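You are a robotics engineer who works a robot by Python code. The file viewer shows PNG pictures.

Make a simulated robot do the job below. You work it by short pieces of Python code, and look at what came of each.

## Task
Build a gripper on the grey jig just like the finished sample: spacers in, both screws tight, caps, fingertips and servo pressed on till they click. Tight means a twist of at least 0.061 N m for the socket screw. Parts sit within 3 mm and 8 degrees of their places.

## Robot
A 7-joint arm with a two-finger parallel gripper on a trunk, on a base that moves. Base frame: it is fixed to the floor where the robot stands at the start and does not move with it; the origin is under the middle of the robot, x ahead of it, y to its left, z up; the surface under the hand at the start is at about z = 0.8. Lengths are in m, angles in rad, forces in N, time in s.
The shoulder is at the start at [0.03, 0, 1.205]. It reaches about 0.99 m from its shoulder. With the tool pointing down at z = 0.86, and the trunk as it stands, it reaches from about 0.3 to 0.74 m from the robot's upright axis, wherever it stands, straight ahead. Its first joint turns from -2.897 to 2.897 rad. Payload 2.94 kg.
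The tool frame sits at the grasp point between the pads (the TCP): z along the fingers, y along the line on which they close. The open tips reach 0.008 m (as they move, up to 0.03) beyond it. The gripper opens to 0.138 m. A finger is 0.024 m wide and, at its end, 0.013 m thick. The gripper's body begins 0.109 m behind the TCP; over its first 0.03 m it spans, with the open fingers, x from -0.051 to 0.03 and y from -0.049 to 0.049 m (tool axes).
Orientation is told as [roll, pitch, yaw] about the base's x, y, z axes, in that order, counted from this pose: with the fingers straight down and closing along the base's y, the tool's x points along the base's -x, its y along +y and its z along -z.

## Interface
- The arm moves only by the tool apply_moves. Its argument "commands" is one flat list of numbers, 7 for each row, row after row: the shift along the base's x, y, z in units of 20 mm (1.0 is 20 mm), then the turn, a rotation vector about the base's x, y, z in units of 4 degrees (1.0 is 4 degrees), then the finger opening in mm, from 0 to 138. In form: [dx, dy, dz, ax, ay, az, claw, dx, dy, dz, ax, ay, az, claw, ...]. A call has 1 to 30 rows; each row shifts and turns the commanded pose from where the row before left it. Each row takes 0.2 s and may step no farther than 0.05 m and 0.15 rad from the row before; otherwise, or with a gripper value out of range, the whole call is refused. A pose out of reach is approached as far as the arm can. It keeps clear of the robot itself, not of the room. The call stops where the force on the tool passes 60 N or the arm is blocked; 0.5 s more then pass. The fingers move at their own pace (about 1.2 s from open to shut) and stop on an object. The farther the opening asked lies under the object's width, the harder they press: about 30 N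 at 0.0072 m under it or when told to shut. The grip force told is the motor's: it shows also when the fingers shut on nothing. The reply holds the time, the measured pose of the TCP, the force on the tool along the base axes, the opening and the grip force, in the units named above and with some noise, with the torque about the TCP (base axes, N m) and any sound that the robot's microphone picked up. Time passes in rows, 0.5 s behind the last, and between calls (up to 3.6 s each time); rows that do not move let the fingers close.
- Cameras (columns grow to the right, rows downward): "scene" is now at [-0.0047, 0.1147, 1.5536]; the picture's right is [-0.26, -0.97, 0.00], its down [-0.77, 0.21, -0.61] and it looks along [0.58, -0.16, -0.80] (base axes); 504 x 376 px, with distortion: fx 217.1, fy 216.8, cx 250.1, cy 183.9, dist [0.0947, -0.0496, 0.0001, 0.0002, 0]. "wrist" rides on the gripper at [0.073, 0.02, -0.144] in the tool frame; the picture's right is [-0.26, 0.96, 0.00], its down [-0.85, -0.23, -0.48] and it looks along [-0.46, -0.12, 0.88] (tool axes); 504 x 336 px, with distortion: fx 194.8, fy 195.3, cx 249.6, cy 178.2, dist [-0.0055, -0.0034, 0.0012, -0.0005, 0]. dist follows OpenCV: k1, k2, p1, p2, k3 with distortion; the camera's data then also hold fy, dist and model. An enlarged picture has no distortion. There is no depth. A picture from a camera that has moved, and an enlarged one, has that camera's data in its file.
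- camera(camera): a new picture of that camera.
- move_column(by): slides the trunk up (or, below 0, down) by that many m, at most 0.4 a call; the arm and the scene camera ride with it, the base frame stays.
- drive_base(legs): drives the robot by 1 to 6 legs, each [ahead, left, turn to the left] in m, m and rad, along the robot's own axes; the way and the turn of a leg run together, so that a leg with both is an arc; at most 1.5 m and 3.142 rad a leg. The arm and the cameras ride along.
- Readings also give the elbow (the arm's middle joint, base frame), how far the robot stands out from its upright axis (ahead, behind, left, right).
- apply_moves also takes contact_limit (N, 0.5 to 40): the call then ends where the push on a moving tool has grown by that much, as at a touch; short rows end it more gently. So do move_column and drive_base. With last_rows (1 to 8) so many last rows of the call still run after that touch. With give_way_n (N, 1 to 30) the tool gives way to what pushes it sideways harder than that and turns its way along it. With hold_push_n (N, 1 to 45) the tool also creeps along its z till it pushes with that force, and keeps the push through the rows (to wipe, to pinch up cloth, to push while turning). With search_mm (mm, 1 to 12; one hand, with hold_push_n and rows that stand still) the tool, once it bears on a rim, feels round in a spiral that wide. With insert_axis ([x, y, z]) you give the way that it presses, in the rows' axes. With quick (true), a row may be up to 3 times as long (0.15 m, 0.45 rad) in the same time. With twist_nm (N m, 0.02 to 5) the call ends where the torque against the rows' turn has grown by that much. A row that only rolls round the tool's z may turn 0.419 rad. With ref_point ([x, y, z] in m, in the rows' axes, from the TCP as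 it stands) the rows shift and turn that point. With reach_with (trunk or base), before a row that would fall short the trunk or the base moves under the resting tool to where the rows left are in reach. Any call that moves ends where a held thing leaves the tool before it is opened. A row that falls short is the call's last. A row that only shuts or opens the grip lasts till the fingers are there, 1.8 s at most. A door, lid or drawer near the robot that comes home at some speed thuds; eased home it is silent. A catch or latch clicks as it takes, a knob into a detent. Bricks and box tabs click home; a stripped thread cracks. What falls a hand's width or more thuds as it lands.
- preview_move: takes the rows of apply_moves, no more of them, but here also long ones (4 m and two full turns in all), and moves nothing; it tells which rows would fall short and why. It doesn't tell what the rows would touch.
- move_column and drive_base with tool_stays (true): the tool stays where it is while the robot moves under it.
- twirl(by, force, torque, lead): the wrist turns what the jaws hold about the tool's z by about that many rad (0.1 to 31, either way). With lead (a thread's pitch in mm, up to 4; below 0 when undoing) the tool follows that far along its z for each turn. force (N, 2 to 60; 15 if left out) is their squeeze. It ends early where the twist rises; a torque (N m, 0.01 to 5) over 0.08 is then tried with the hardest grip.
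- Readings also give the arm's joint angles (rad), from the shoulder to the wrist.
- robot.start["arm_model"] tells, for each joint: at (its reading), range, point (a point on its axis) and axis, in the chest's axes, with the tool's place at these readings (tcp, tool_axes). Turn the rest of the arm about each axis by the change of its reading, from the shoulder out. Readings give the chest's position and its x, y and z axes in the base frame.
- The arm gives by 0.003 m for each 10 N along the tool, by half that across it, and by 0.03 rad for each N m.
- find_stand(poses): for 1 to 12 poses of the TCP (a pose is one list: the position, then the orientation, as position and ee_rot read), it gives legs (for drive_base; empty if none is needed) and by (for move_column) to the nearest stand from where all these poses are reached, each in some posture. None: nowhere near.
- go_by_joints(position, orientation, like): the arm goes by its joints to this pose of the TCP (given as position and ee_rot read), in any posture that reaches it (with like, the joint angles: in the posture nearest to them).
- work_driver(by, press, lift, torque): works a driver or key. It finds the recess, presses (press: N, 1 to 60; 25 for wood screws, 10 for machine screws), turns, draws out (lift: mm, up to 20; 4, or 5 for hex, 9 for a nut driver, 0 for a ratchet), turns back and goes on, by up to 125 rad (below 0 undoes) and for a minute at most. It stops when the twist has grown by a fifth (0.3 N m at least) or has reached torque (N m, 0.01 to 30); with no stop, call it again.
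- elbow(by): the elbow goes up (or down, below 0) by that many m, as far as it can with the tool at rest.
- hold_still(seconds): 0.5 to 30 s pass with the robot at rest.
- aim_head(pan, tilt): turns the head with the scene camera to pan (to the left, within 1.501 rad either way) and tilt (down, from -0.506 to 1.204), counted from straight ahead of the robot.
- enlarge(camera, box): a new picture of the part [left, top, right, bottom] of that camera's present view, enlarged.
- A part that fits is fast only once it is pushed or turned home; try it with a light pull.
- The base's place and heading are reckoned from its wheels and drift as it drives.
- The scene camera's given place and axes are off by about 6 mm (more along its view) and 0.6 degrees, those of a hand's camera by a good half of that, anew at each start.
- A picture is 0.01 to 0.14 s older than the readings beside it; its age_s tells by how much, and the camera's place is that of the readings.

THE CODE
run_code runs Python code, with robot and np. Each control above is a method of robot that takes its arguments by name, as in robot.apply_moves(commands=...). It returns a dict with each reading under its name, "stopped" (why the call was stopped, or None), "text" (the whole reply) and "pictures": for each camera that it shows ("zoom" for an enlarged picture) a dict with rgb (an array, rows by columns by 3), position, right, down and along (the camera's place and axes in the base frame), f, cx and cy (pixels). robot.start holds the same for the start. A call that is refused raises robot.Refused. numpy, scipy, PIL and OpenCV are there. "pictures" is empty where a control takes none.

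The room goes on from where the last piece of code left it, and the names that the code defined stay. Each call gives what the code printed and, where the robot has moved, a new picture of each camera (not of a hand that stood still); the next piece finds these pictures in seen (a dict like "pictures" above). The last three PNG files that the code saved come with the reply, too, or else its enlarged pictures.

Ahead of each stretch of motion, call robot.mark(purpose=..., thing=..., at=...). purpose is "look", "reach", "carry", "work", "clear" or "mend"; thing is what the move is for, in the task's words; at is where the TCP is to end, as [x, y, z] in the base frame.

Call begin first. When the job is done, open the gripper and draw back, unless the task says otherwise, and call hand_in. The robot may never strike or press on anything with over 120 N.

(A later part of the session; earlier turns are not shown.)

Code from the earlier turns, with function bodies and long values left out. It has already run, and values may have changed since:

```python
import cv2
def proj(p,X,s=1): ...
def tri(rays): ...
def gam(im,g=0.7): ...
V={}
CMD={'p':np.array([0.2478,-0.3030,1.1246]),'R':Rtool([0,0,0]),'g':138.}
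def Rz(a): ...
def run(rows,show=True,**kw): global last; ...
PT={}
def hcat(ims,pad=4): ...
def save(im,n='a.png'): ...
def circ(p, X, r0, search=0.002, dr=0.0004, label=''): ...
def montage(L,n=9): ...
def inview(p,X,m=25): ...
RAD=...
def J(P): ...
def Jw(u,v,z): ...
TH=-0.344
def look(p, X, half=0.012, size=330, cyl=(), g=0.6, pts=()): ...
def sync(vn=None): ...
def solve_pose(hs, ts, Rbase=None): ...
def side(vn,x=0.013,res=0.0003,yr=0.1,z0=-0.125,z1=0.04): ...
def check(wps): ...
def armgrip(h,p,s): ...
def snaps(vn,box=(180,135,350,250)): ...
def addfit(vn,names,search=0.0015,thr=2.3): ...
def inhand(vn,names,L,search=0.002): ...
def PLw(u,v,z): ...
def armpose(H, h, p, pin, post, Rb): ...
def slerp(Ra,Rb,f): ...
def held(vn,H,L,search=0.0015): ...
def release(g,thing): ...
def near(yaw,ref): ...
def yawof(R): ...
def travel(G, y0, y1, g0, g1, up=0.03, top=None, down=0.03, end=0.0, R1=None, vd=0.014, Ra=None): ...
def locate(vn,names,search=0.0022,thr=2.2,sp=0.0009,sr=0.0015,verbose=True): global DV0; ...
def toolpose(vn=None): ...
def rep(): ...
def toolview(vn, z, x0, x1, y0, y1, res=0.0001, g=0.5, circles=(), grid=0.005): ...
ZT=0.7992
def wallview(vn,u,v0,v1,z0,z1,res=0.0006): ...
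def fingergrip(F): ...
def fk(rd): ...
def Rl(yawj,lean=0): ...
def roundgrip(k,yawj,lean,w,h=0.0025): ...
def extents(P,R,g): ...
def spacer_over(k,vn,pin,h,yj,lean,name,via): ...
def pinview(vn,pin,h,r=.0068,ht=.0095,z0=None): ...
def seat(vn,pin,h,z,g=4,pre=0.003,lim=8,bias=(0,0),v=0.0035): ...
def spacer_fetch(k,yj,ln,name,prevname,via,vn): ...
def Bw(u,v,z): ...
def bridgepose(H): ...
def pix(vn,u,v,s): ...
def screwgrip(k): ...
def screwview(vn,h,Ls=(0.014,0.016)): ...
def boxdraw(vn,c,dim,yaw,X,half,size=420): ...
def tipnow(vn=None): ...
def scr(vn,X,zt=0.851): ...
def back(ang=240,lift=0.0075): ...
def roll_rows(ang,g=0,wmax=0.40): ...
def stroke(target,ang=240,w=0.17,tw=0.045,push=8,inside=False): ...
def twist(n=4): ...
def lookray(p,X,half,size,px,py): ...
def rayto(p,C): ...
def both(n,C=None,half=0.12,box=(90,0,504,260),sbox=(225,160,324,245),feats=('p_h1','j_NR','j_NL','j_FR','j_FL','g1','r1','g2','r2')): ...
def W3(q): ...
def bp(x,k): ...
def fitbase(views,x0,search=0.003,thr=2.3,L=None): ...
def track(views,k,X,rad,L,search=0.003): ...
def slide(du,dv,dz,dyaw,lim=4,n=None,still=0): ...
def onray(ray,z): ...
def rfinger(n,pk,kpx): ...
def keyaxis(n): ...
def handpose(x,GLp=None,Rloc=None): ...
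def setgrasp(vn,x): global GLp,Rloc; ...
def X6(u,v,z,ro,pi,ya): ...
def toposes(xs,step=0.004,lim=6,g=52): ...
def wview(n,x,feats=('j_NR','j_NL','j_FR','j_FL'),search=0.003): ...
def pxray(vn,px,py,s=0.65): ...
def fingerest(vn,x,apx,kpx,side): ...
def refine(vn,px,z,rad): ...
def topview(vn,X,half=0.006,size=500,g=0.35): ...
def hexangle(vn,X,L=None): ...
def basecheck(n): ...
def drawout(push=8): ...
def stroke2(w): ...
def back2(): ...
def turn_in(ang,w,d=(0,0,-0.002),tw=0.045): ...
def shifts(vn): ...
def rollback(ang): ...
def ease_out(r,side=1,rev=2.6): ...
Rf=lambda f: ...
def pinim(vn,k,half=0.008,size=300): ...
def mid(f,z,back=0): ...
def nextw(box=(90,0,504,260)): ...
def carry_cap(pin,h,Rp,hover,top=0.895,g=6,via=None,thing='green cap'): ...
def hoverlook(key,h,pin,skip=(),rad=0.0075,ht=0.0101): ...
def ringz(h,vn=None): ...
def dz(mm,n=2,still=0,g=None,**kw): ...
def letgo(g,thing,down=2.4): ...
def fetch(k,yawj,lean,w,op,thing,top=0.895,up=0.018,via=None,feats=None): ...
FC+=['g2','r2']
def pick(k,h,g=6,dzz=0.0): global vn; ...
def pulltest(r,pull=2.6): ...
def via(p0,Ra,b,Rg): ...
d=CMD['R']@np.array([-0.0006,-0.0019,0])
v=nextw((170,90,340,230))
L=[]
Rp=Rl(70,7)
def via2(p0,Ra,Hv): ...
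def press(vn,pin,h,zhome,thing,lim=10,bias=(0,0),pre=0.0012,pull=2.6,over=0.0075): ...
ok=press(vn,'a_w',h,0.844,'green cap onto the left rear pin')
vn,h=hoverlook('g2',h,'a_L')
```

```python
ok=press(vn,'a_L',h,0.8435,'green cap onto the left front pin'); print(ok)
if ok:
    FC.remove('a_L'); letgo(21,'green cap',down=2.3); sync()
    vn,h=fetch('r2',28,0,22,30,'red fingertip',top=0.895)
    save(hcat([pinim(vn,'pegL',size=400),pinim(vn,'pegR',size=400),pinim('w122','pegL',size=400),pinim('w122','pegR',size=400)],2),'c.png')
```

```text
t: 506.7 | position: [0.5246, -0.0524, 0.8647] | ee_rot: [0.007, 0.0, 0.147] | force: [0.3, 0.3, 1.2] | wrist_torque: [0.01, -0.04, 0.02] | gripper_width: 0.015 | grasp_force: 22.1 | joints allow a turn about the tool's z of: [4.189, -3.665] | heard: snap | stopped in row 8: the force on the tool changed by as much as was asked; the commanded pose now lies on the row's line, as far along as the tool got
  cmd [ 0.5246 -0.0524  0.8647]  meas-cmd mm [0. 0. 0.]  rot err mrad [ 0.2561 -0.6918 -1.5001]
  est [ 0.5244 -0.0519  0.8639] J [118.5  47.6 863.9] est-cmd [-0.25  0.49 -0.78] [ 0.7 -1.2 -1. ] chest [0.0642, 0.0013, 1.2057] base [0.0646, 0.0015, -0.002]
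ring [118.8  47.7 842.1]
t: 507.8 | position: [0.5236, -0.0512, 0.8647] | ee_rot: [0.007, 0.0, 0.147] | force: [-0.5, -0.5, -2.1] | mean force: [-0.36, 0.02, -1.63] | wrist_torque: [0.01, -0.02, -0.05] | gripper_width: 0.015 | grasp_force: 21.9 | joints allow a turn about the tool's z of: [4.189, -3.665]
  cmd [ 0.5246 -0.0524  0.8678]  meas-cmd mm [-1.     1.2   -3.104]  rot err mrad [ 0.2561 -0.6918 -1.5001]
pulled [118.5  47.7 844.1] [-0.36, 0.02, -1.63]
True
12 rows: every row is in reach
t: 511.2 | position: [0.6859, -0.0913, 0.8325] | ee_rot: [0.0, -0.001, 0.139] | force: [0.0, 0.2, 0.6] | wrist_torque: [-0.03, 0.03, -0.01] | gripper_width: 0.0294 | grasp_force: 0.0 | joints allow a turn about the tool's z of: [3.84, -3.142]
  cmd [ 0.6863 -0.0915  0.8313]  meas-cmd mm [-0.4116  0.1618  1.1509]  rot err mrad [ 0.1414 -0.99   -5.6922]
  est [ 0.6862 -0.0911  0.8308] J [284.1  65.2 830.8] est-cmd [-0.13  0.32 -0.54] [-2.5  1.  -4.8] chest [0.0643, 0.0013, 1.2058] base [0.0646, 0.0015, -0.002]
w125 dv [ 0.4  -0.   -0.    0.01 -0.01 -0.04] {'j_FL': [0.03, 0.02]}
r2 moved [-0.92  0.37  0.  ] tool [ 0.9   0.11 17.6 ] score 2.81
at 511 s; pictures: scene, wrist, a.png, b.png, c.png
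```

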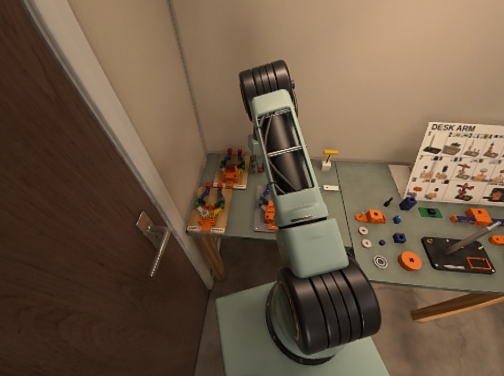

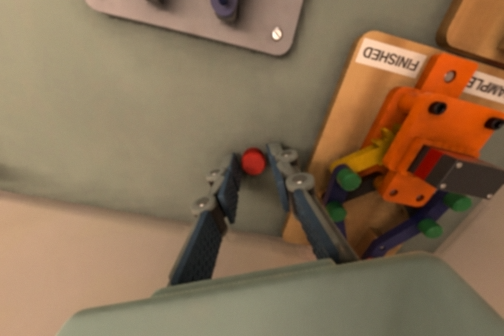

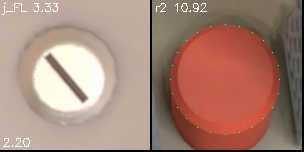

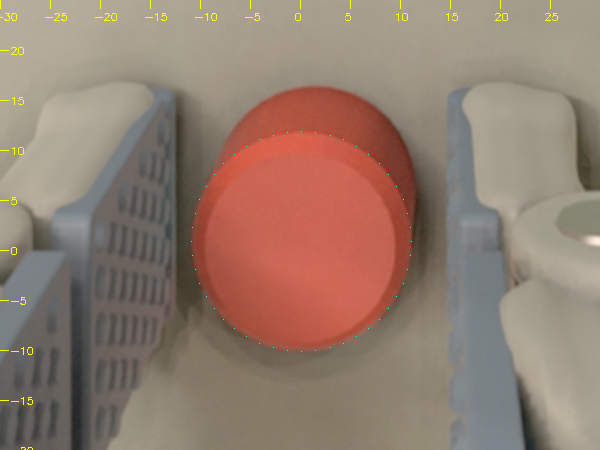

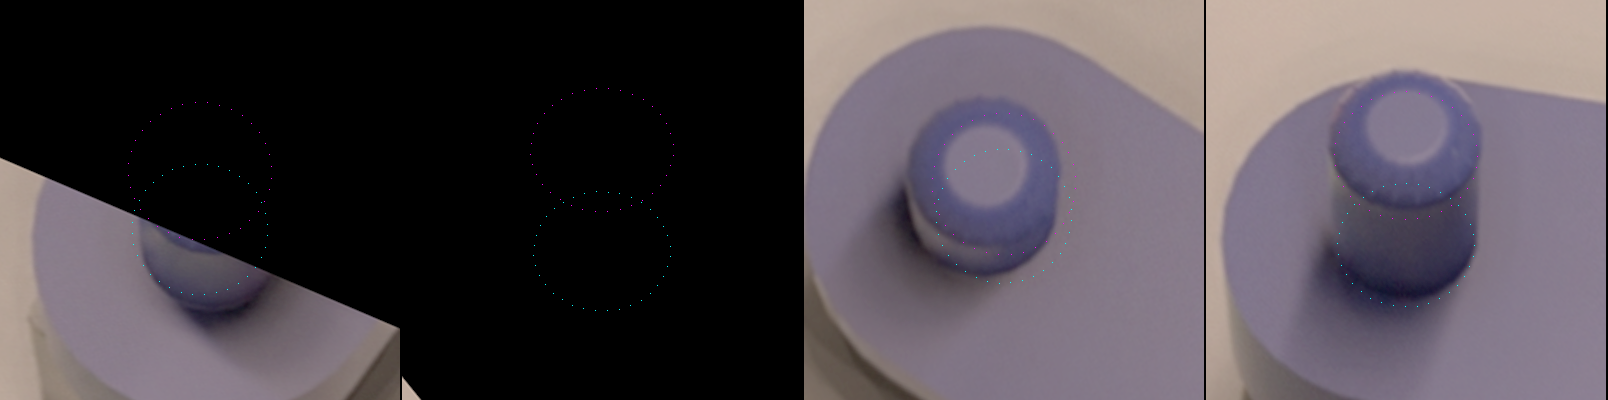

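```python
PT['kL']=np.r_[PT['j_kL'][:2],0.8328]; PT['kR']=np.r_[PT['j_kR'][:2],0.8328]; RAD['kL']=RAD['kR']=2.7
L=[]; PEG={}
for s_ in 'LR':
    Ck,_,s1,v1=circ(V['w122'],PT['k'+s_],0.0027,0.002,0.0003,'k'); Cp,_,s2,v2=circ(V['w122'],np.r_[PT['peg'+s_][:2],0.8425],0.00165,0.002,0.0003,'p'); L+=[v1,v2]
    PEG[s_]=Cp-Ck; print(s_,(J(Ck)*1000).round(2),(J(Cp)*1000).round(2),s1,s2)
PT['pegL']=PT['kL']+PEG['L']; PT['pegR']=PT['kR']+PEG['R']; im0=montage(L)
h=pick('r2',h,g=13); FC.remove('r2')
r=carry_cap('pegL',h,Rl(20,0),0.8625,top=0.892,g=13,thing='red fingertip')
vn,h=hoverlook('r2',h,'pegL',rad=0.011,ht=0.014)
Ck,_,s1,v1=circ(V[vn],PT['kL'],0.0027,0.002,0.0003,'k'); print('hole',(J(Ck)*1000).round(2),s1); save(hcat([im0,v1],2),'c.png')
```

```text
L [156.69  23.6  832.8 ] [180.79  23.77 842.5 ] 2.870677005173311 2.5449240985207235
R [155.97 -24.49 832.8 ] [179.99 -24.44 842.5 ] 3.3072299779538716 2.4125354045155323
t: 512.0 | position: [0.6858, -0.0912, 0.8324] | ee_rot: [0.0, -0.001, 0.139] | force: [0.0, -0.4, 0.3] | mean force: [0.03, -0.19, -0.07] | wrist_torque: [0.02, 0.02, 0.0] | gripper_width: 0.0221 | grasp_force: 23.4 | joints allow a turn about the tool's z of: [3.84, -3.142]
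  cmd [ 0.6863 -0.0915  0.8313]  meas-cmd mm [-0.5116  0.2618  1.0509]  rot err mrad [ 0.1414 -0.99   -5.6922]
r2 slip [ 0.16  0.1  -0.  ] J [283.42  64.83 813.21] 2.59
in hand [ 1.05  0.1  17.6 ]
t: 514.1 | position: [0.5757, -0.0948, 0.8811] | ee_rot: [-0.006, -0.002, -0.001] | force: [-0.1, 0.1, 0.4] | wrist_torque: [0.05, -0.01, -0.03] | gripper_width: 0.0221 | grasp_force: 24.2 | joints allow a turn about the tool's z of: [4.014, -3.665]
  cmd [ 0.5754 -0.0951  0.8801]  meas-cmd mm [0.2867 0.2778 1.0023]  rot err mrad [-5.9959 -2.0122 -6.0718]
  est [ 0.5758 -0.0954  0.8797] J [181.6  23.9 879.7] est-cmd [ 0.37 -0.37 -0.38] [-7.5 -2.2 -5.6] chest [0.0644, 0.0013, 1.2056] base [0.0646, 0.0015, -0.002]
w127 dv [-0.38 -0.52  0.09  0.15  0.02  1.04] {'j_FR': [0.46, 0.24], 't_lL': [-0.03, -0.05], 't_lR': [-0.07, -0.02], 'r1': [-0.02, 0.02]}
r2 slip [-0.21 -0.1   0.  ] J [180.36  22.85 862.2 ] 2.88
off pin [ 0.26 -1.02 19.7 ]
hole [155.81  23.44 832.8 ] 2.3579036172431933
at 514 s; pictures: scene, wrist, a.png, b.png, c.png
```

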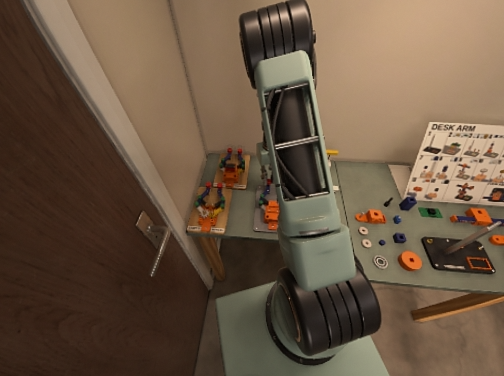

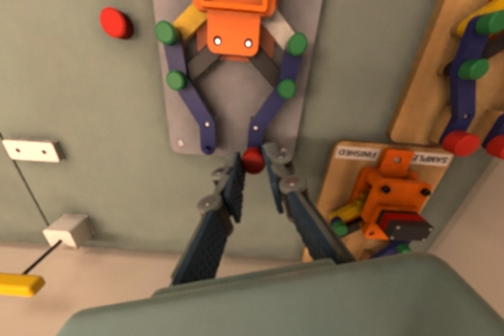

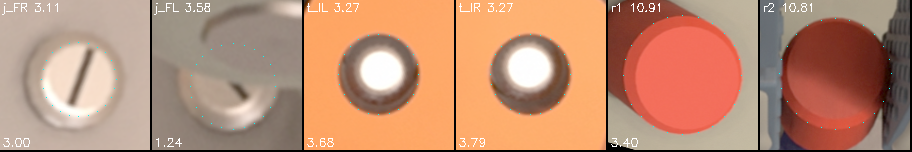

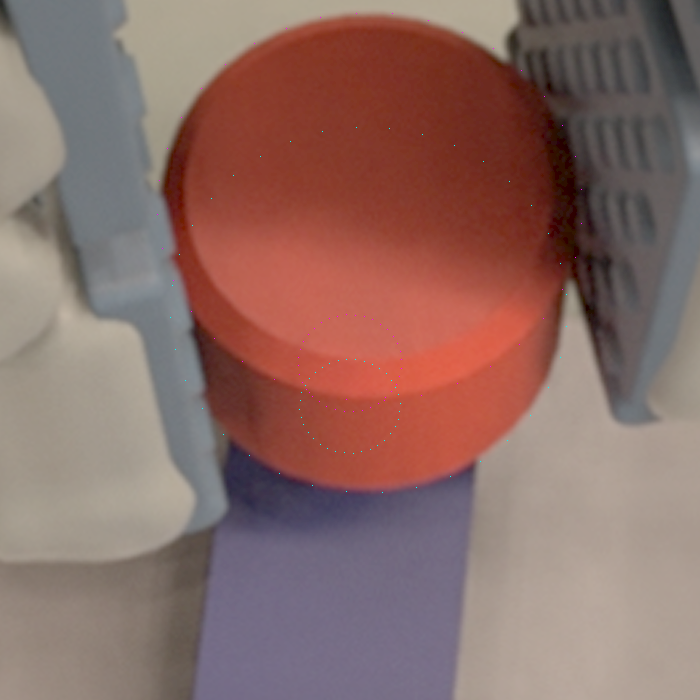

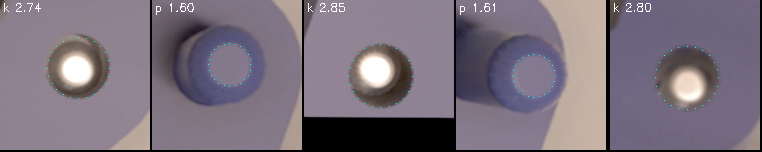

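```python
PT['pegL']=Jw(0.1799,0.0235,0.8425)
ok=press(vn,'pegL',h,0.847,'red fingertip onto the left peg',pre=0.002,lim=12,over=0.009,pull=2.8); print(ok)
```

```text
t: 516.5 | position: [0.5743, -0.0932, 0.8662] | ee_rot: [-0.006, -0.002, -0.001] | force: [-0.4, 0.3, 1.0] | wrist_torque: [-0.03, -0.04, 0.0] | gripper_width: 0.0221 | grasp_force: 23.9 | joints allow a turn about the tool's z of: [4.014, -3.665] | heard: snap | stopped in row 9: the force on the tool changed by as much as was asked; the commanded pose now lies on the row's line, as far along as the tool got
  cmd [ 0.5743 -0.0932  0.8662]  meas-cmd mm [0. 0. 0.]  rot err mrad [ 1.3666  0.146  -1.5088]
  est [ 0.5748 -0.095   0.8652] J [180.5  24.  865.2] est-cmd [ 0.5  -1.83 -0.99] [-0.7  1.  -0.7] chest [0.0642, 0.0013, 1.2055] base [0.0646, 0.0015, -0.002]
ring [179.8  23.6 847.6]
t: 517.5 | position: [0.5753, -0.0939, 0.868] | ee_rot: [-0.006, -0.002, -0.001] | force: [-1.0, -0.1, -0.7] | mean force: [-0.69, 0.17, -0.53] | wrist_torque: [0.0, -0.02, 0.03] | gripper_width: 0.0221 | grasp_force: 24.0 | joints allow a turn about the tool's z of: [4.014, -3.665]
  cmd [ 0.5743 -0.0932  0.8694]  meas-cmd mm [ 1.   -0.7  -1.42]  rot err mrad [ 1.3666  0.146  -1.5088]
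pulled [179.7  24.1 849.8] [-0.69, 0.17, -0.53]
False
at 518 s; pictures: scene, wrist
```

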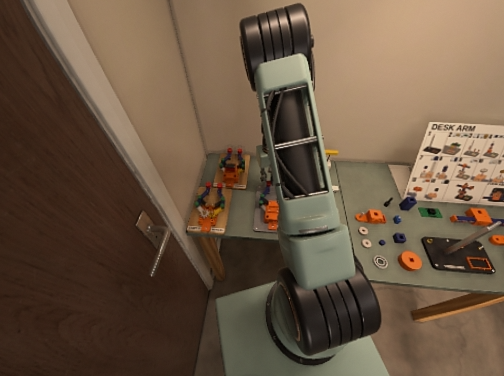

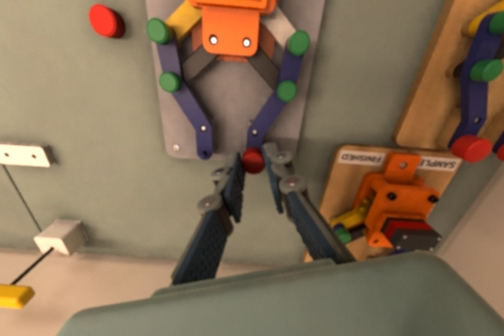

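```python
va=nextw(); L=locate(va,['j_FR','t_lL','t_lR','r1'],thr=2.0)
for s_ in 'LR':
    Ck,_,s1,v1=circ(V[va],PT['k'+s_],0.0027,0.002,0.0003,'k'); print(s_,'hole',(J(Ck)*1000).round(2),s1)
Cp,_,s2,v2=circ(V[va],PT['pegR'],0.00165,0.002,0.0003,'p'); print('pegR',(J(Cp)*1000).round(2),s2)
save(hcat([look(V[v],PT[k]+[0,0,-0.003],0.014,450,g=0.5) for v,k in (('w127','kL'),(va,'kL'),(va,'kR'))],2),'a.png')
```

```text
w128 dv [-0.38 -0.36  0.16  0.12 -0.02  0.82] {'j_FR': [0.38, 0.33], 't_lL': [0.0, -0.03], 't_lR': [-0.08, -0.03], 'r1': [-0.01, -0.01]}
L hole [156.34  23.6  832.8 ] 2.3644747038428253
R hole [155.27 -24.41 832.8 ] 2.78262955928893
pegR [179.12 -24.21 842.5 ] 1.982030062007042
at 518 s; pictures: a.png
```

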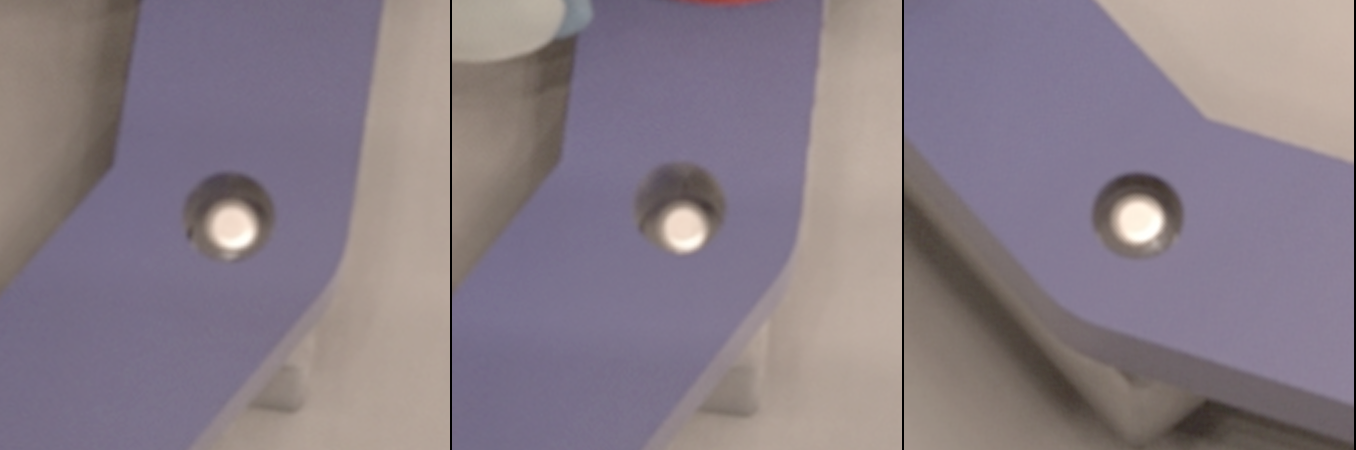

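```python
letgo(28,'red fingertip',down=2.8); sync()
def via3(p0,Ra,b,Rg):
    def mid(f,z): q=p0+f*(b-p0); q[2]=z; return q
    return [(p0+[0,0,0.02],Ra,28,0.012),(mid(0.25,0.897),Ra,30),(mid(0.7,0.895),Rg,30),(mid(0.96,0.877),Rg,30,0.03)]
vn,h=fetch('r1',20,0,22,30,'red fingertip',via=via3)
if abs(h[1])<0.0025 and abs(h[0])<0.003:
    h=pick('r1',h,g=13); FC.remove('r1'); PT['pegR']=Jw(0.1798,-0.0243,0.8425)
    def via4(p0,Ra,Hv):
        def mid(f,z): q=p0+f*(Hv-p0); q[2]=z; return q
        return [(p0+[0,0,0.022],Ra,13,0.014),(mid(0.08,0.878),Ra,13,0.028),(mid(0.4,0.896),Ra,13),(mid(0.93,Hv[2]+0.012),Ra,13,0.03)]
    r=carry_cap('pegR',h,Rl(20,0),0.8625,g=13,thing='red fingertip',via=via4)
    vn,h=hoverlook('r1',h,'pegR',rad=0.011,ht=0.014)
    Ck,_,s1,v1=circ(V[vn],PT['kR'],0.0027,0.002,0.0003,'k'); print('hole',(J(Ck)*1000).round(2),s1)
```

```text
12 rows: every row is in reach
t: 521.0 | position: [0.434, -0.1841, 0.8327] | ee_rot: [0.003, -0.004, 0.009] | force: [-0.3, -0.2, 0.5] | wrist_torque: [0.04, 0.03, 0.01] | gripper_width: 0.0299 | grasp_force: 0.0 | joints allow a turn about the tool's z of: [4.538, -3.491]
  cmd [ 0.4333 -0.1845  0.8313]  meas-cmd mm [0.7232 0.3786 1.3509]  rot err mrad [ 3.0281 -3.9788  3.9401]
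  est [ 0.4334 -0.1851  0.8316] J [  77.8 -108.5  831.6] est-cmd [ 0.15 -0.67  0.3 ] [ 3.7 -4.5  2.7] chest [0.0644, 0.0012, 1.2056] base [0.0645, 0.0015, -0.002]
w129 dv [-0.19 -0.2   0.72  0.65 -0.32 -0.09] {'j_NR': [0.54, -0.03], 'j_NL': [0.3, 0.44], 'p_h1': [-0.33, -0.19], 't_gL': [0.22, 0.04], 't_lL': [-0.03, 0.01], 't_lR': [-0.06, 0.09]}
r1 moved [-0.28  0.1   0.  ] tool [ 0.53  0.56 19.16] score 2.67
t: 522.4 | position: [0.434, -0.184, 0.8328] | ee_rot: [0.003, -0.004, 0.009] | force: [-0.2, 0.3, 0.0] | mean force: [-0.13, -0.04, -0.01] | wrist_torque: [0.0, -0.02, -0.01] | gripper_width: 0.0222 | grasp_force: 30.0 | joints allow a turn about the tool's z of: [4.538, -3.491]
  cmd [ 0.4333 -0.1845  0.8313]  meas-cmd mm [0.7232 0.4786 1.4509]  rot err mrad [ 3.0281 -3.9788  3.9401]
r1 slip [-0.41  0.21  0.  ] J [  77.17 -108.23  813.03] 2.48
in hand [ 0.12  0.21 19.16]
t: 524.8 | position: [0.5587, -0.1415, 0.8834] | ee_rot: [0.003, -0.005, 0.009] | force: [0.3, 1.6, -0.5] | wrist_torque: [-0.04, 0.0, 0.02] | gripper_width: 0.0222 | grasp_force: 29.9 | joints allow a turn about the tool's z of: [4.189, -3.491]
  cmd [ 0.558  -0.1404  0.8817]  meas-cmd mm [ 0.7486 -1.0561  1.7354]  rot err mrad [ 3.0351 -4.9788  3.9416]
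  est [ 0.5578 -0.1405  0.8827] J [179.9 -24.6 882.7] est-cmd [-0.16 -0.08  1.02] [ 4.5 -3.6  4. ] chest [0.0643, 0.0013, 1.2055] base [0.0645, 0.0015, -0.002]
w131 dv [ 0.49 -0.74  0.3   0.36 -0.62  0.81] {'j_FR': [0.26, 0.17], 'j_FL': [0.43, 0.45], 't_lL': [-0.09, -0.02], 't_lR': [-0.05, -0.05]}
r1 slip [ 0.35 -0.32 -0.  ] J [180.31 -24.95 863.82] 2.88
off pin [ 0.51 -0.65 21.32]
hole [155.45 -24.34 832.8 ] 2.361826143083684
at 525 s; pictures: scene, wrist, a.png, b.png
```

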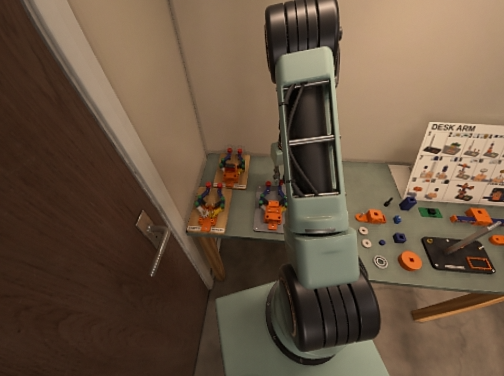

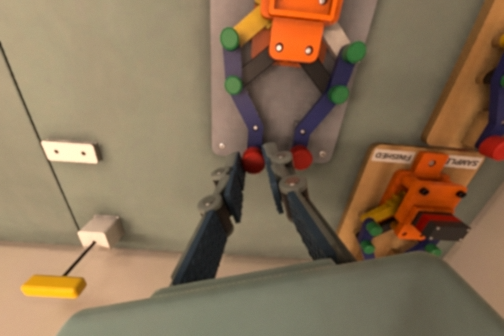

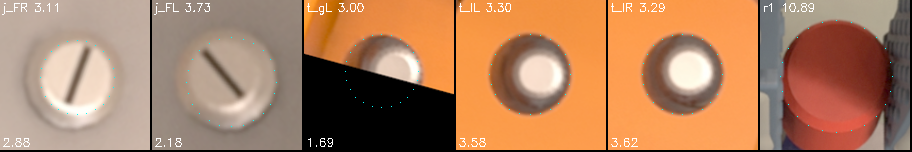

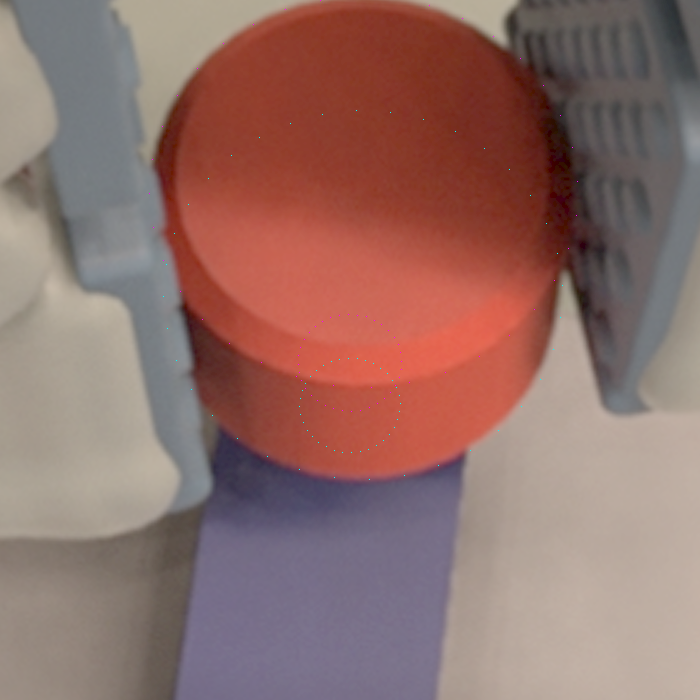

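```python
PT['pegR']=Jw(0.1795,-0.0243,0.8425); vh=vn
ok=press(vn,'pegR',h,0.847,'red fingertip onto the right peg',pre=0.003,lim=12,over=0.009,pull=2.8); print(ok)
va=nextw(); L=locate(va,['j_FR','j_FL','t_lL','t_lR'],thr=2.0)
save(hcat([look(V[v],PT[k]+[0,0,-0.003],0.014,450,g=0.5) for v,k in ((vh,'kR'),(va,'kR'),(va,'kL'))],2),'a.png')
SV=Jw(0.005,-0.103,0.825)
vs=[v for v in ('w129','w113','w89','w64','s110','w95') if inview(V[v],SV,30)]; print(vs)
save(montage([look(V[v],SV,0.035,560,g=0.6) for v in vs],3),'b.png')
```

```text
t: 527.5 | position: [0.5594, -0.1411, 0.8673] | ee_rot: [0.003, -0.005, 0.009] | force: [-0.1, -0.4, 2.7] | wrist_torque: [0.03, 0.04, -0.02] | gripper_width: 0.0222 | grasp_force: 29.5 | joints allow a turn about the tool's z of: [4.189, -3.491] | heard: snap | stopped in row 11: the force on the tool changed by as much as was asked; the commanded pose now lies on the row's line, as far along as the tool got
  cmd [ 0.5594 -0.1411  0.8673]  meas-cmd mm [0. 0. 0.]  rot err mrad [-1.8505 -0.7744 -0.8421]
  est [ 0.559  -0.1406  0.8656] J [181.  -24.2 865.6] est-cmd [-0.38  0.52 -1.65] [-1.2 -1.1 -0.7] chest [0.0642, 0.0013, 1.2054] base [0.0646, 0.0015, -0.002]
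ring [180.7 -24.4 846.5]
t: 528.5 | position: [0.5593, -0.14, 0.8696] | ee_rot: [0.003, -0.005, 0.009] | force: [-0.3, 0.1, 0.0] | mean force: [-0.32, 0.0, -0.61] | wrist_torque: [0.03, -0.02, -0.03] | gripper_width: 0.0222 | grasp_force: 29.2 | joints allow a turn about the tool's z of: [4.189, -3.491]
  cmd [ 0.5594 -0.1411  0.8712]  meas-cmd mm [-0.1    1.1   -1.634]  rot err mrad [-1.8505 -0.7744 -0.8421]
pulled [180.  -24.7 850. ] [-0.32, 0.0, -0.61]
True
w132 dv [-0.43 -0.55  0.28  0.16 -0.3   1.93] {'j_FR': [0.09, 0.73], 'j_FL': [0.65, -0.18], 't_lL': [-0.08, -0.04], 't_lR': [-0.05, -0.03]}
['w129', 'w113', 'w89', 'w64', 's110', 'w95']
at 529 s; pictures: scene, wrist, a.png, b.png
```

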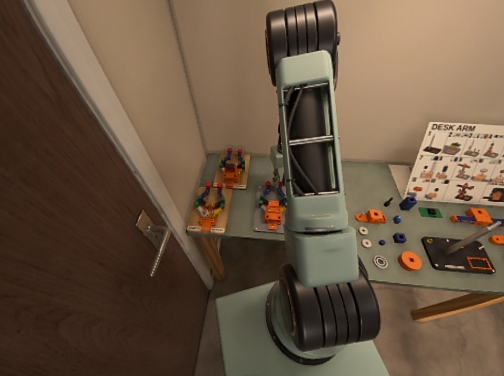

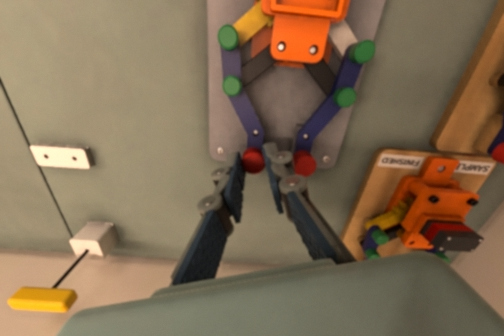

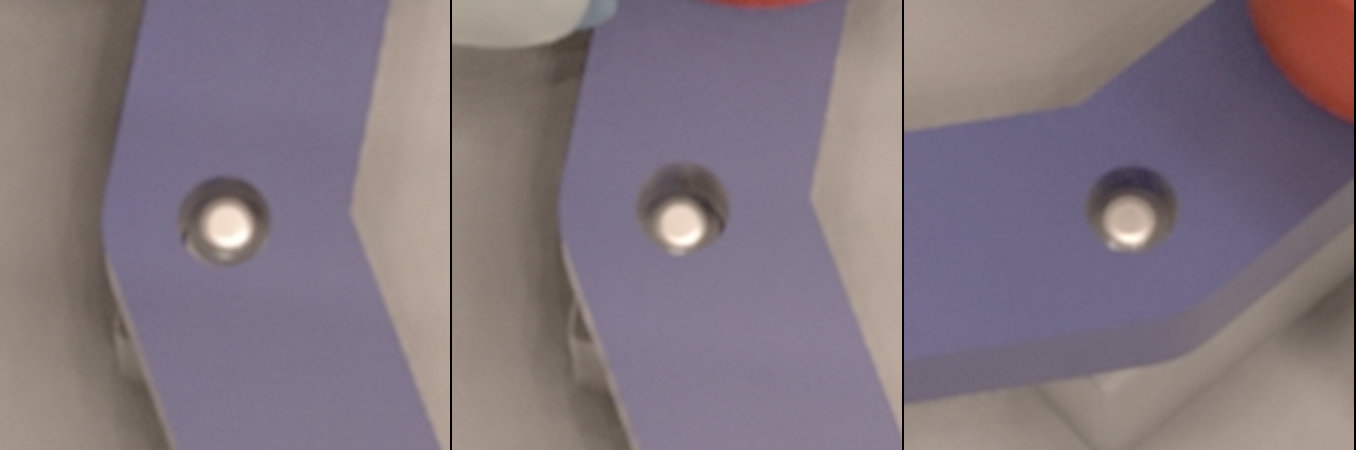

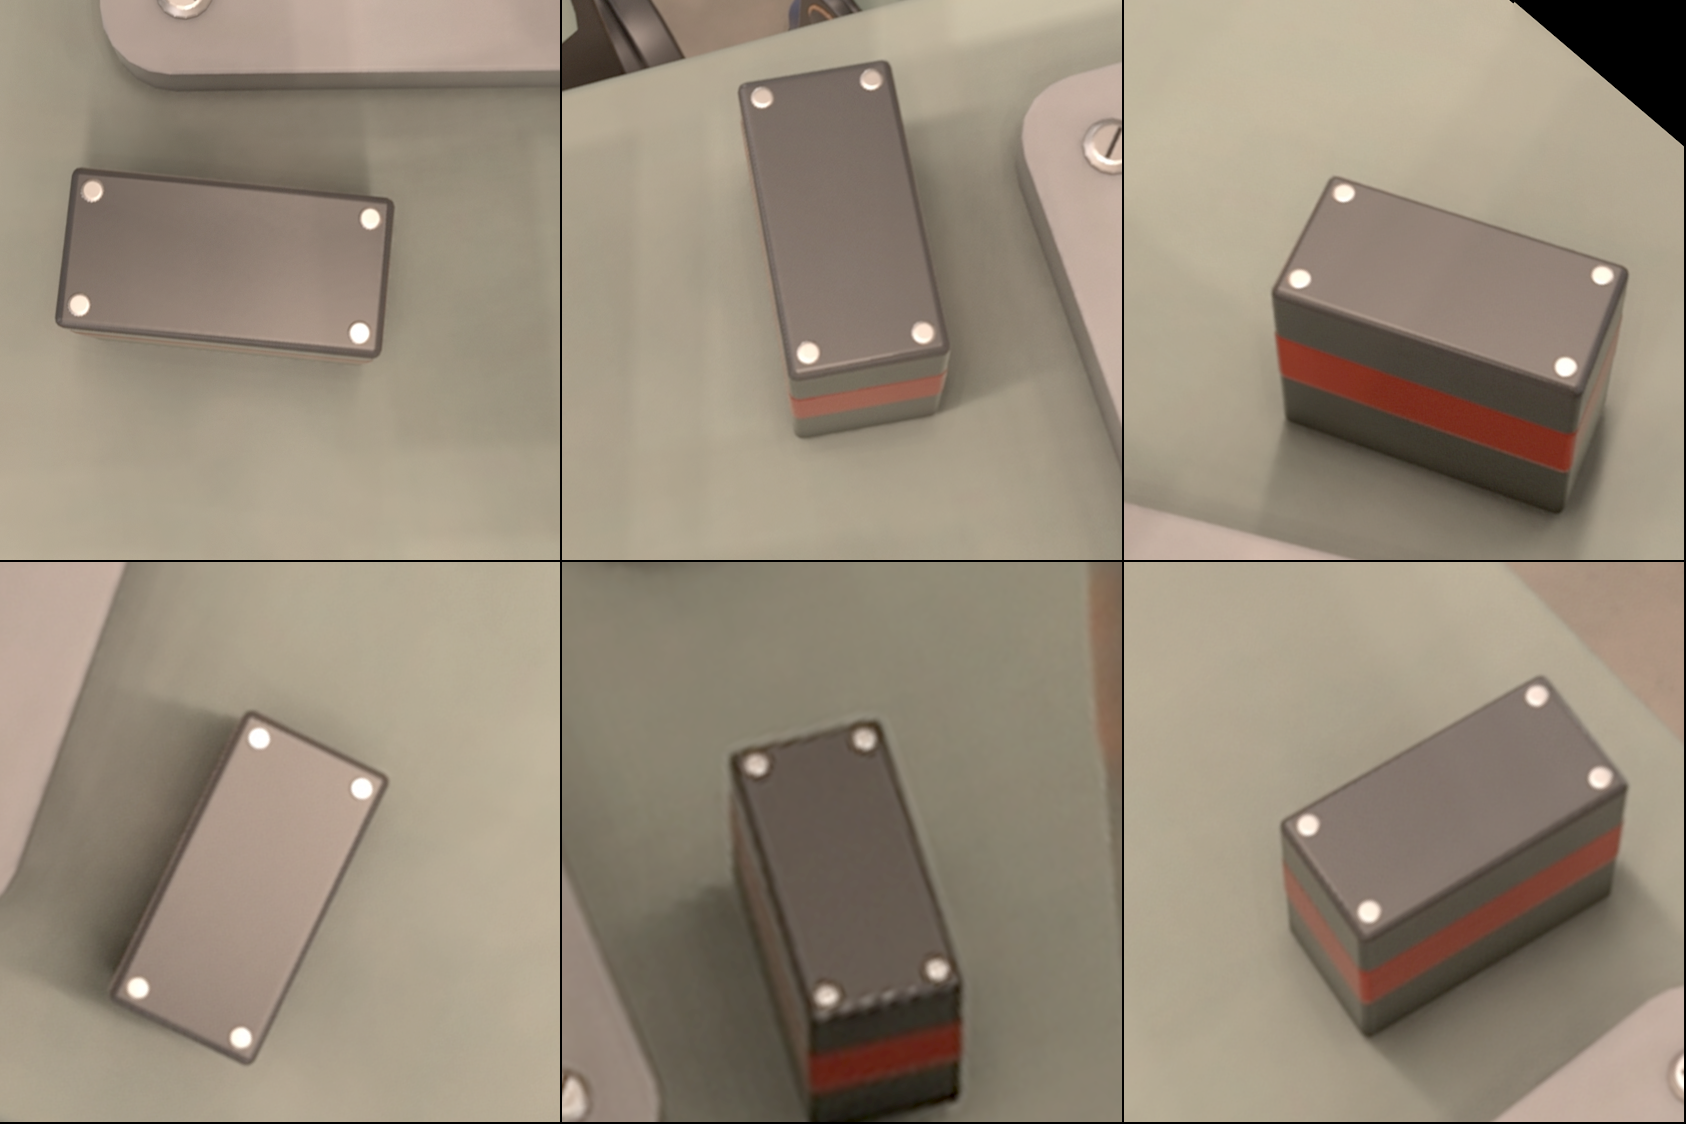

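```python
px={'w129':[(92,190),(370,218),(359,332),(79,305)],'w113':[(200,97),(309,79),(361,332),(246,352)],'w89':[(220,193),(478,275),(442,367),(176,279)],'w64':[(259,176),(361,227),(241,475),(138,426)],'s110':[(195,202),(303,176),(375,407),(265,434)],'w95':[(184,263),(413,134),(476,215),(245,350)]}
rays={k:[] for k in range(4)}
for v,ps in px.items():
    R_=[lookray(V[v],SV,0.035,560,*p) for p in ps]; Q=np.array([J(onray(r_,0.832)) for r_ in R_]); c=Q.mean(0)
    for r_,q in zip(R_,Q): rays[int(q[0]>c[0])*2+int(q[1]>c[1])].append(r_)
SS=[]
for k in range(4):
    X,e=tri(rays[k]); SS.append(X); print(k,(J(X)*1000).round(2),[float(a) for a in e])
SS=np.array(SS); SC=SS.mean(0); a=J((SS[2]+SS[3])/2)-J((SS[0]+SS[1])/2); SY=np.degrees(np.arctan2(a[1],a[0])); print(J(SC)*1000,SY,np.linalg.norm(a),np.linalg.norm(SS[1]-SS[0]))
def plan(vn,z,c,half=0.03,res=0.00008,ang=0,g=0.6,boxes=()):
    gg=np.arange(half,-half,-res); A,B=np.meshgrid(gg,gg); e1=Rz(TH+ang)[:,0]; e2=Rz(TH+ang)[:,1]; X=np.r_[c[:2],z]
    uv=proj(V[vn],X+B[...,None]*e1+A[...,None]*e2).astype(np.float32); im=gam(cv2.remap(V[vn]['rgb'],uv[...,0],uv[...,1],cv2.INTER_CUBIC),g)
    for (a,b) in boxes:
        for t in np.linspace(-1,1,25):
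            for (p,q) in ((a,t*b),(-a,t*b),(t*a,b),(t*a,-b)): cv2.circle(im,(int(round((half-q)/res)),int(round((half-p)/res))),1,(0,255,255),-1)
    return im
PK=(PT['t_gL']+PT['t_gR'])/2; print('pocket',J(PK)*1000, np.degrees(np.arctan2(*(J(PT['t_gL'])-J(PT['t_gR']))[[0,1]])))
save(hcat([plan('w129',SC[2]-0.0005,SC,ang=np.radians(SY),boxes=[(0.02,0.01)]),plan('w124',0.8495,PK,boxes=[(0.0105,0.0206)])],2),'a.png')
save(hcat([plan('w121',0.8495,PK,boxes=[(0.0105,0.0206)]),plan('w129',0.8495,PK,boxes=[(0.0105,0.0206)])],2),'b.png')
```

```text
0 [ -12.56 -107.83  832.94] [6.28, 5.39, 7.14, 22.02, 8.2, 6.96, 6.31]
1 [-17.67 -92.23 830.75] [0.13, 0.09, 0.09, 0.12, 0.07]
2 [  14.55 -109.98  830.85] [0.11, 0.08, 0.08, 0.13, 0.07]
3 [ 15.45 -91.13 835.59] [5.75, 5.81, 1.64, 14.22, 8.99, 4.39, 3.64]
[  -0.0567 -100.293   832.5336] -0.9930313883883517 0.0301460386657364 0.01656564406488019
pocket [ 56.0648   0.0664 843.1   ] 0.2712573860991381
at 529 s; pictures: a.png, b.png
```

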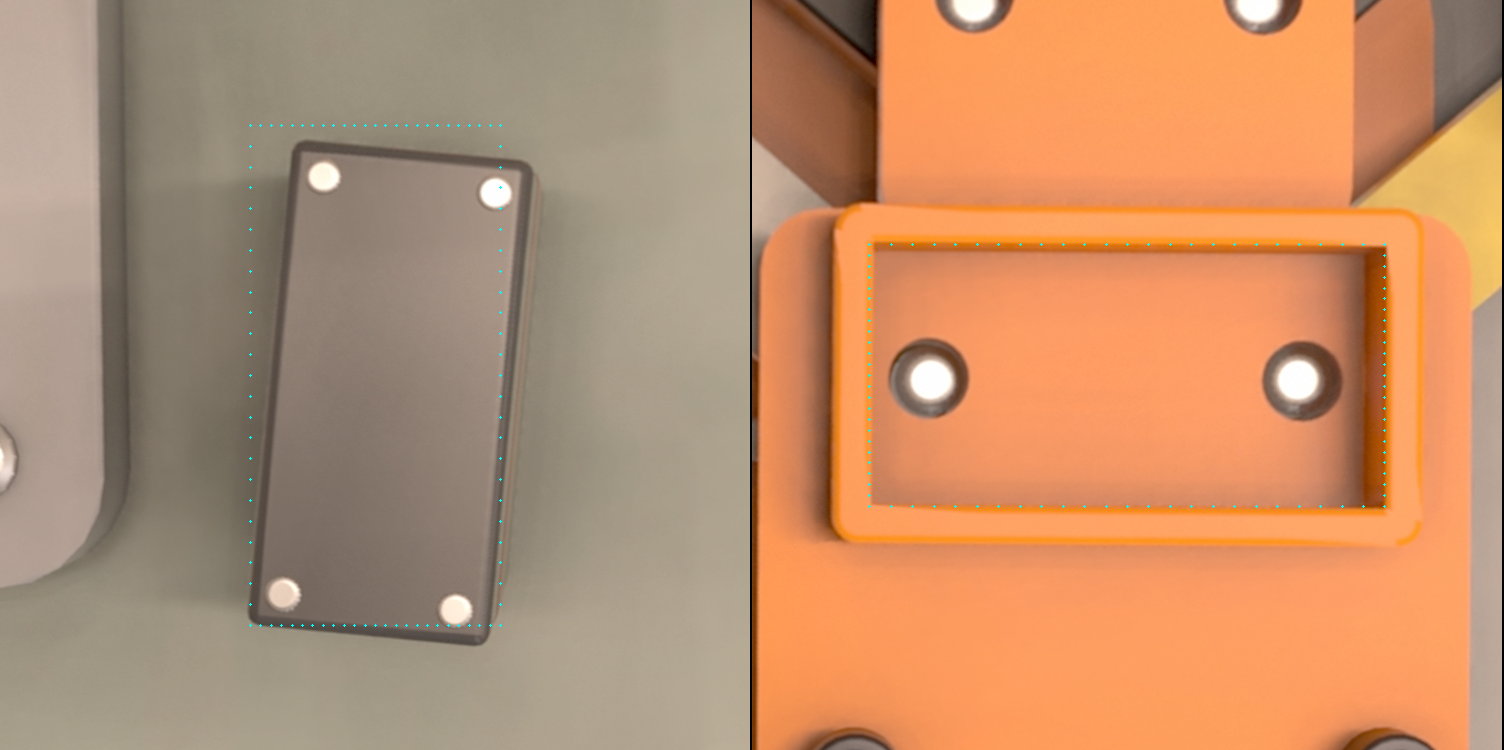

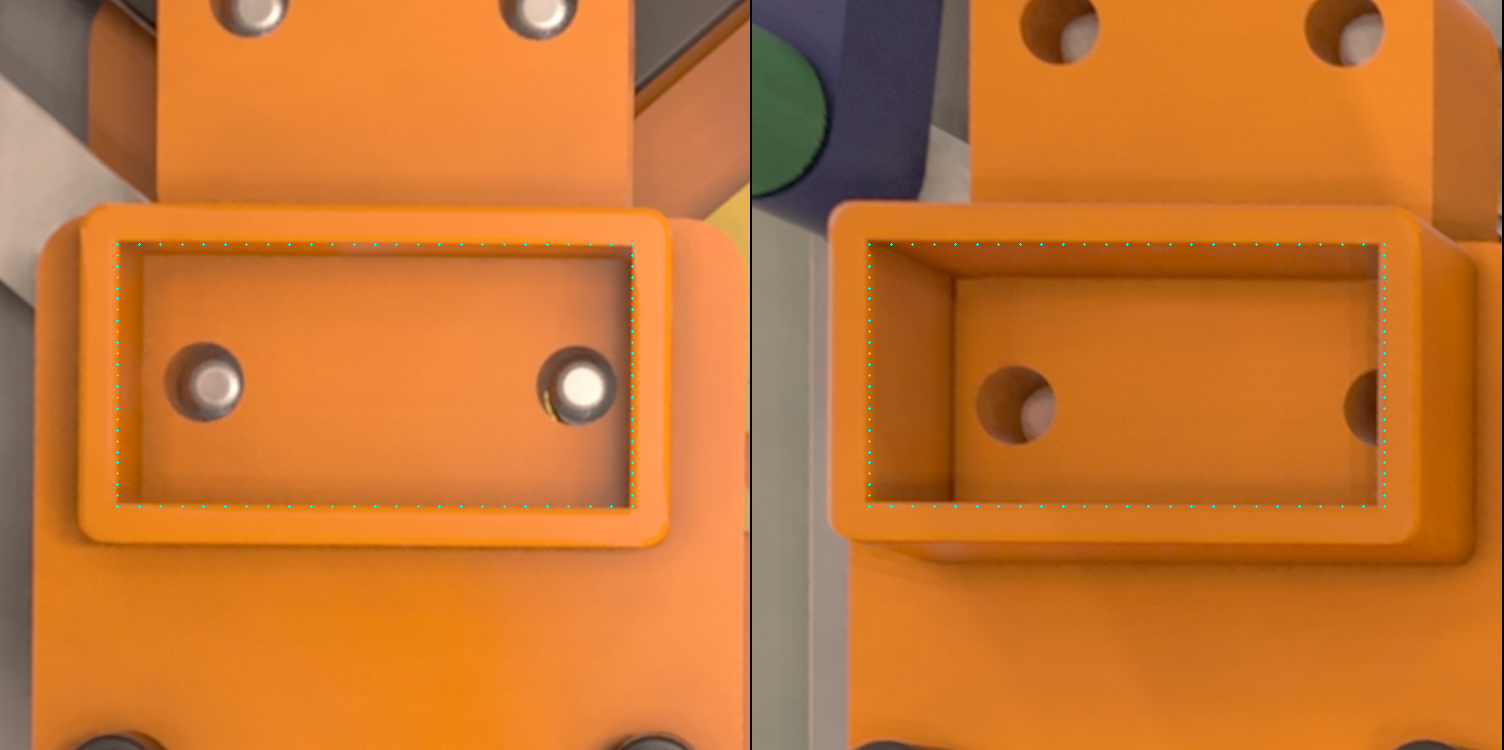

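```python
px.pop('w64'); rays={k:[] for k in range(4)}
for v,ps in px.items():
    R_=[lookray(V[v],SV,0.035,560,*p) for p in ps]; Q=np.array([J(onray(r_,0.8308)) for r_ in R_]); c=Q.mean(0)
    for r_,q in zip(R_,Q): rays[int(q[0]>c[0])*2+int(q[1]>c[1])].append(r_)
SS=[]
for k in range(4):
    X,e=tri(rays[k]); SS.append(X); print(k,(J(X)*1000).round(2),[float(a) for a in e])
SS=np.array(SS); SC=SS.mean(0); a=J((SS[2]+SS[3])/2)-J((SS[0]+SS[1])/2); SY=np.degrees(np.arctan2(a[1],a[0])); print(J(SC)*1000,SY,np.linalg.norm(a),np.linalg.norm(SS[1]-SS[0]))
for k in range(4): PT['sv%d'%k]=SS[k]; RAD['sv%d'%k]=1.25
e1=Rz(TH+np.radians(SY))[:,0]; e2=Rz(TH+np.radians(SY))[:,1]
pts=[np.r_[(SC+a_*e1+b_*e2)[:2],z] for a_ in(-.02,.02) for b_ in(-.01,.01) for z in(ZT,0.830)]
save(hcat([plan('w129',0.830,SC,ang=np.radians(SY),boxes=[(0.02,0.01)]),look(V['w89'],SV,0.035,750,g=0.6,pts=pts)],2),'a.png')
FS=Jw(0.184+0.056,0.1896,0.874)
vs=[v for v in ('w125','w122','w127','w131','w37') if inview(V[v],FS,30)]; print(vs)
save(montage([look(V[v],FS,0.04,500,g=0.6) for v in vs],3),'b.png')
```

```text
0 [ -19.18 -106.14  830.79] [0.19, 0.12, 0.08, 0.11, 0.15]
1 [-17.67 -92.23 830.75] [0.13, 0.09, 0.09, 0.12, 0.07]
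2 [  14.55 -109.98  830.85] [0.11, 0.08, 0.08, 0.13, 0.07]
3 [ 16.12 -96.08 830.7 ] [0.15, 0.06, 0.04, 0.11, 0.09]
[  -1.5459 -101.1081  830.7735] -6.498397562870706 0.033977225785385354 0.013994483161868666
['w125', 'w122', 'w127', 'w131', 'w37']
at 529 s; pictures: a.png, b.png
```

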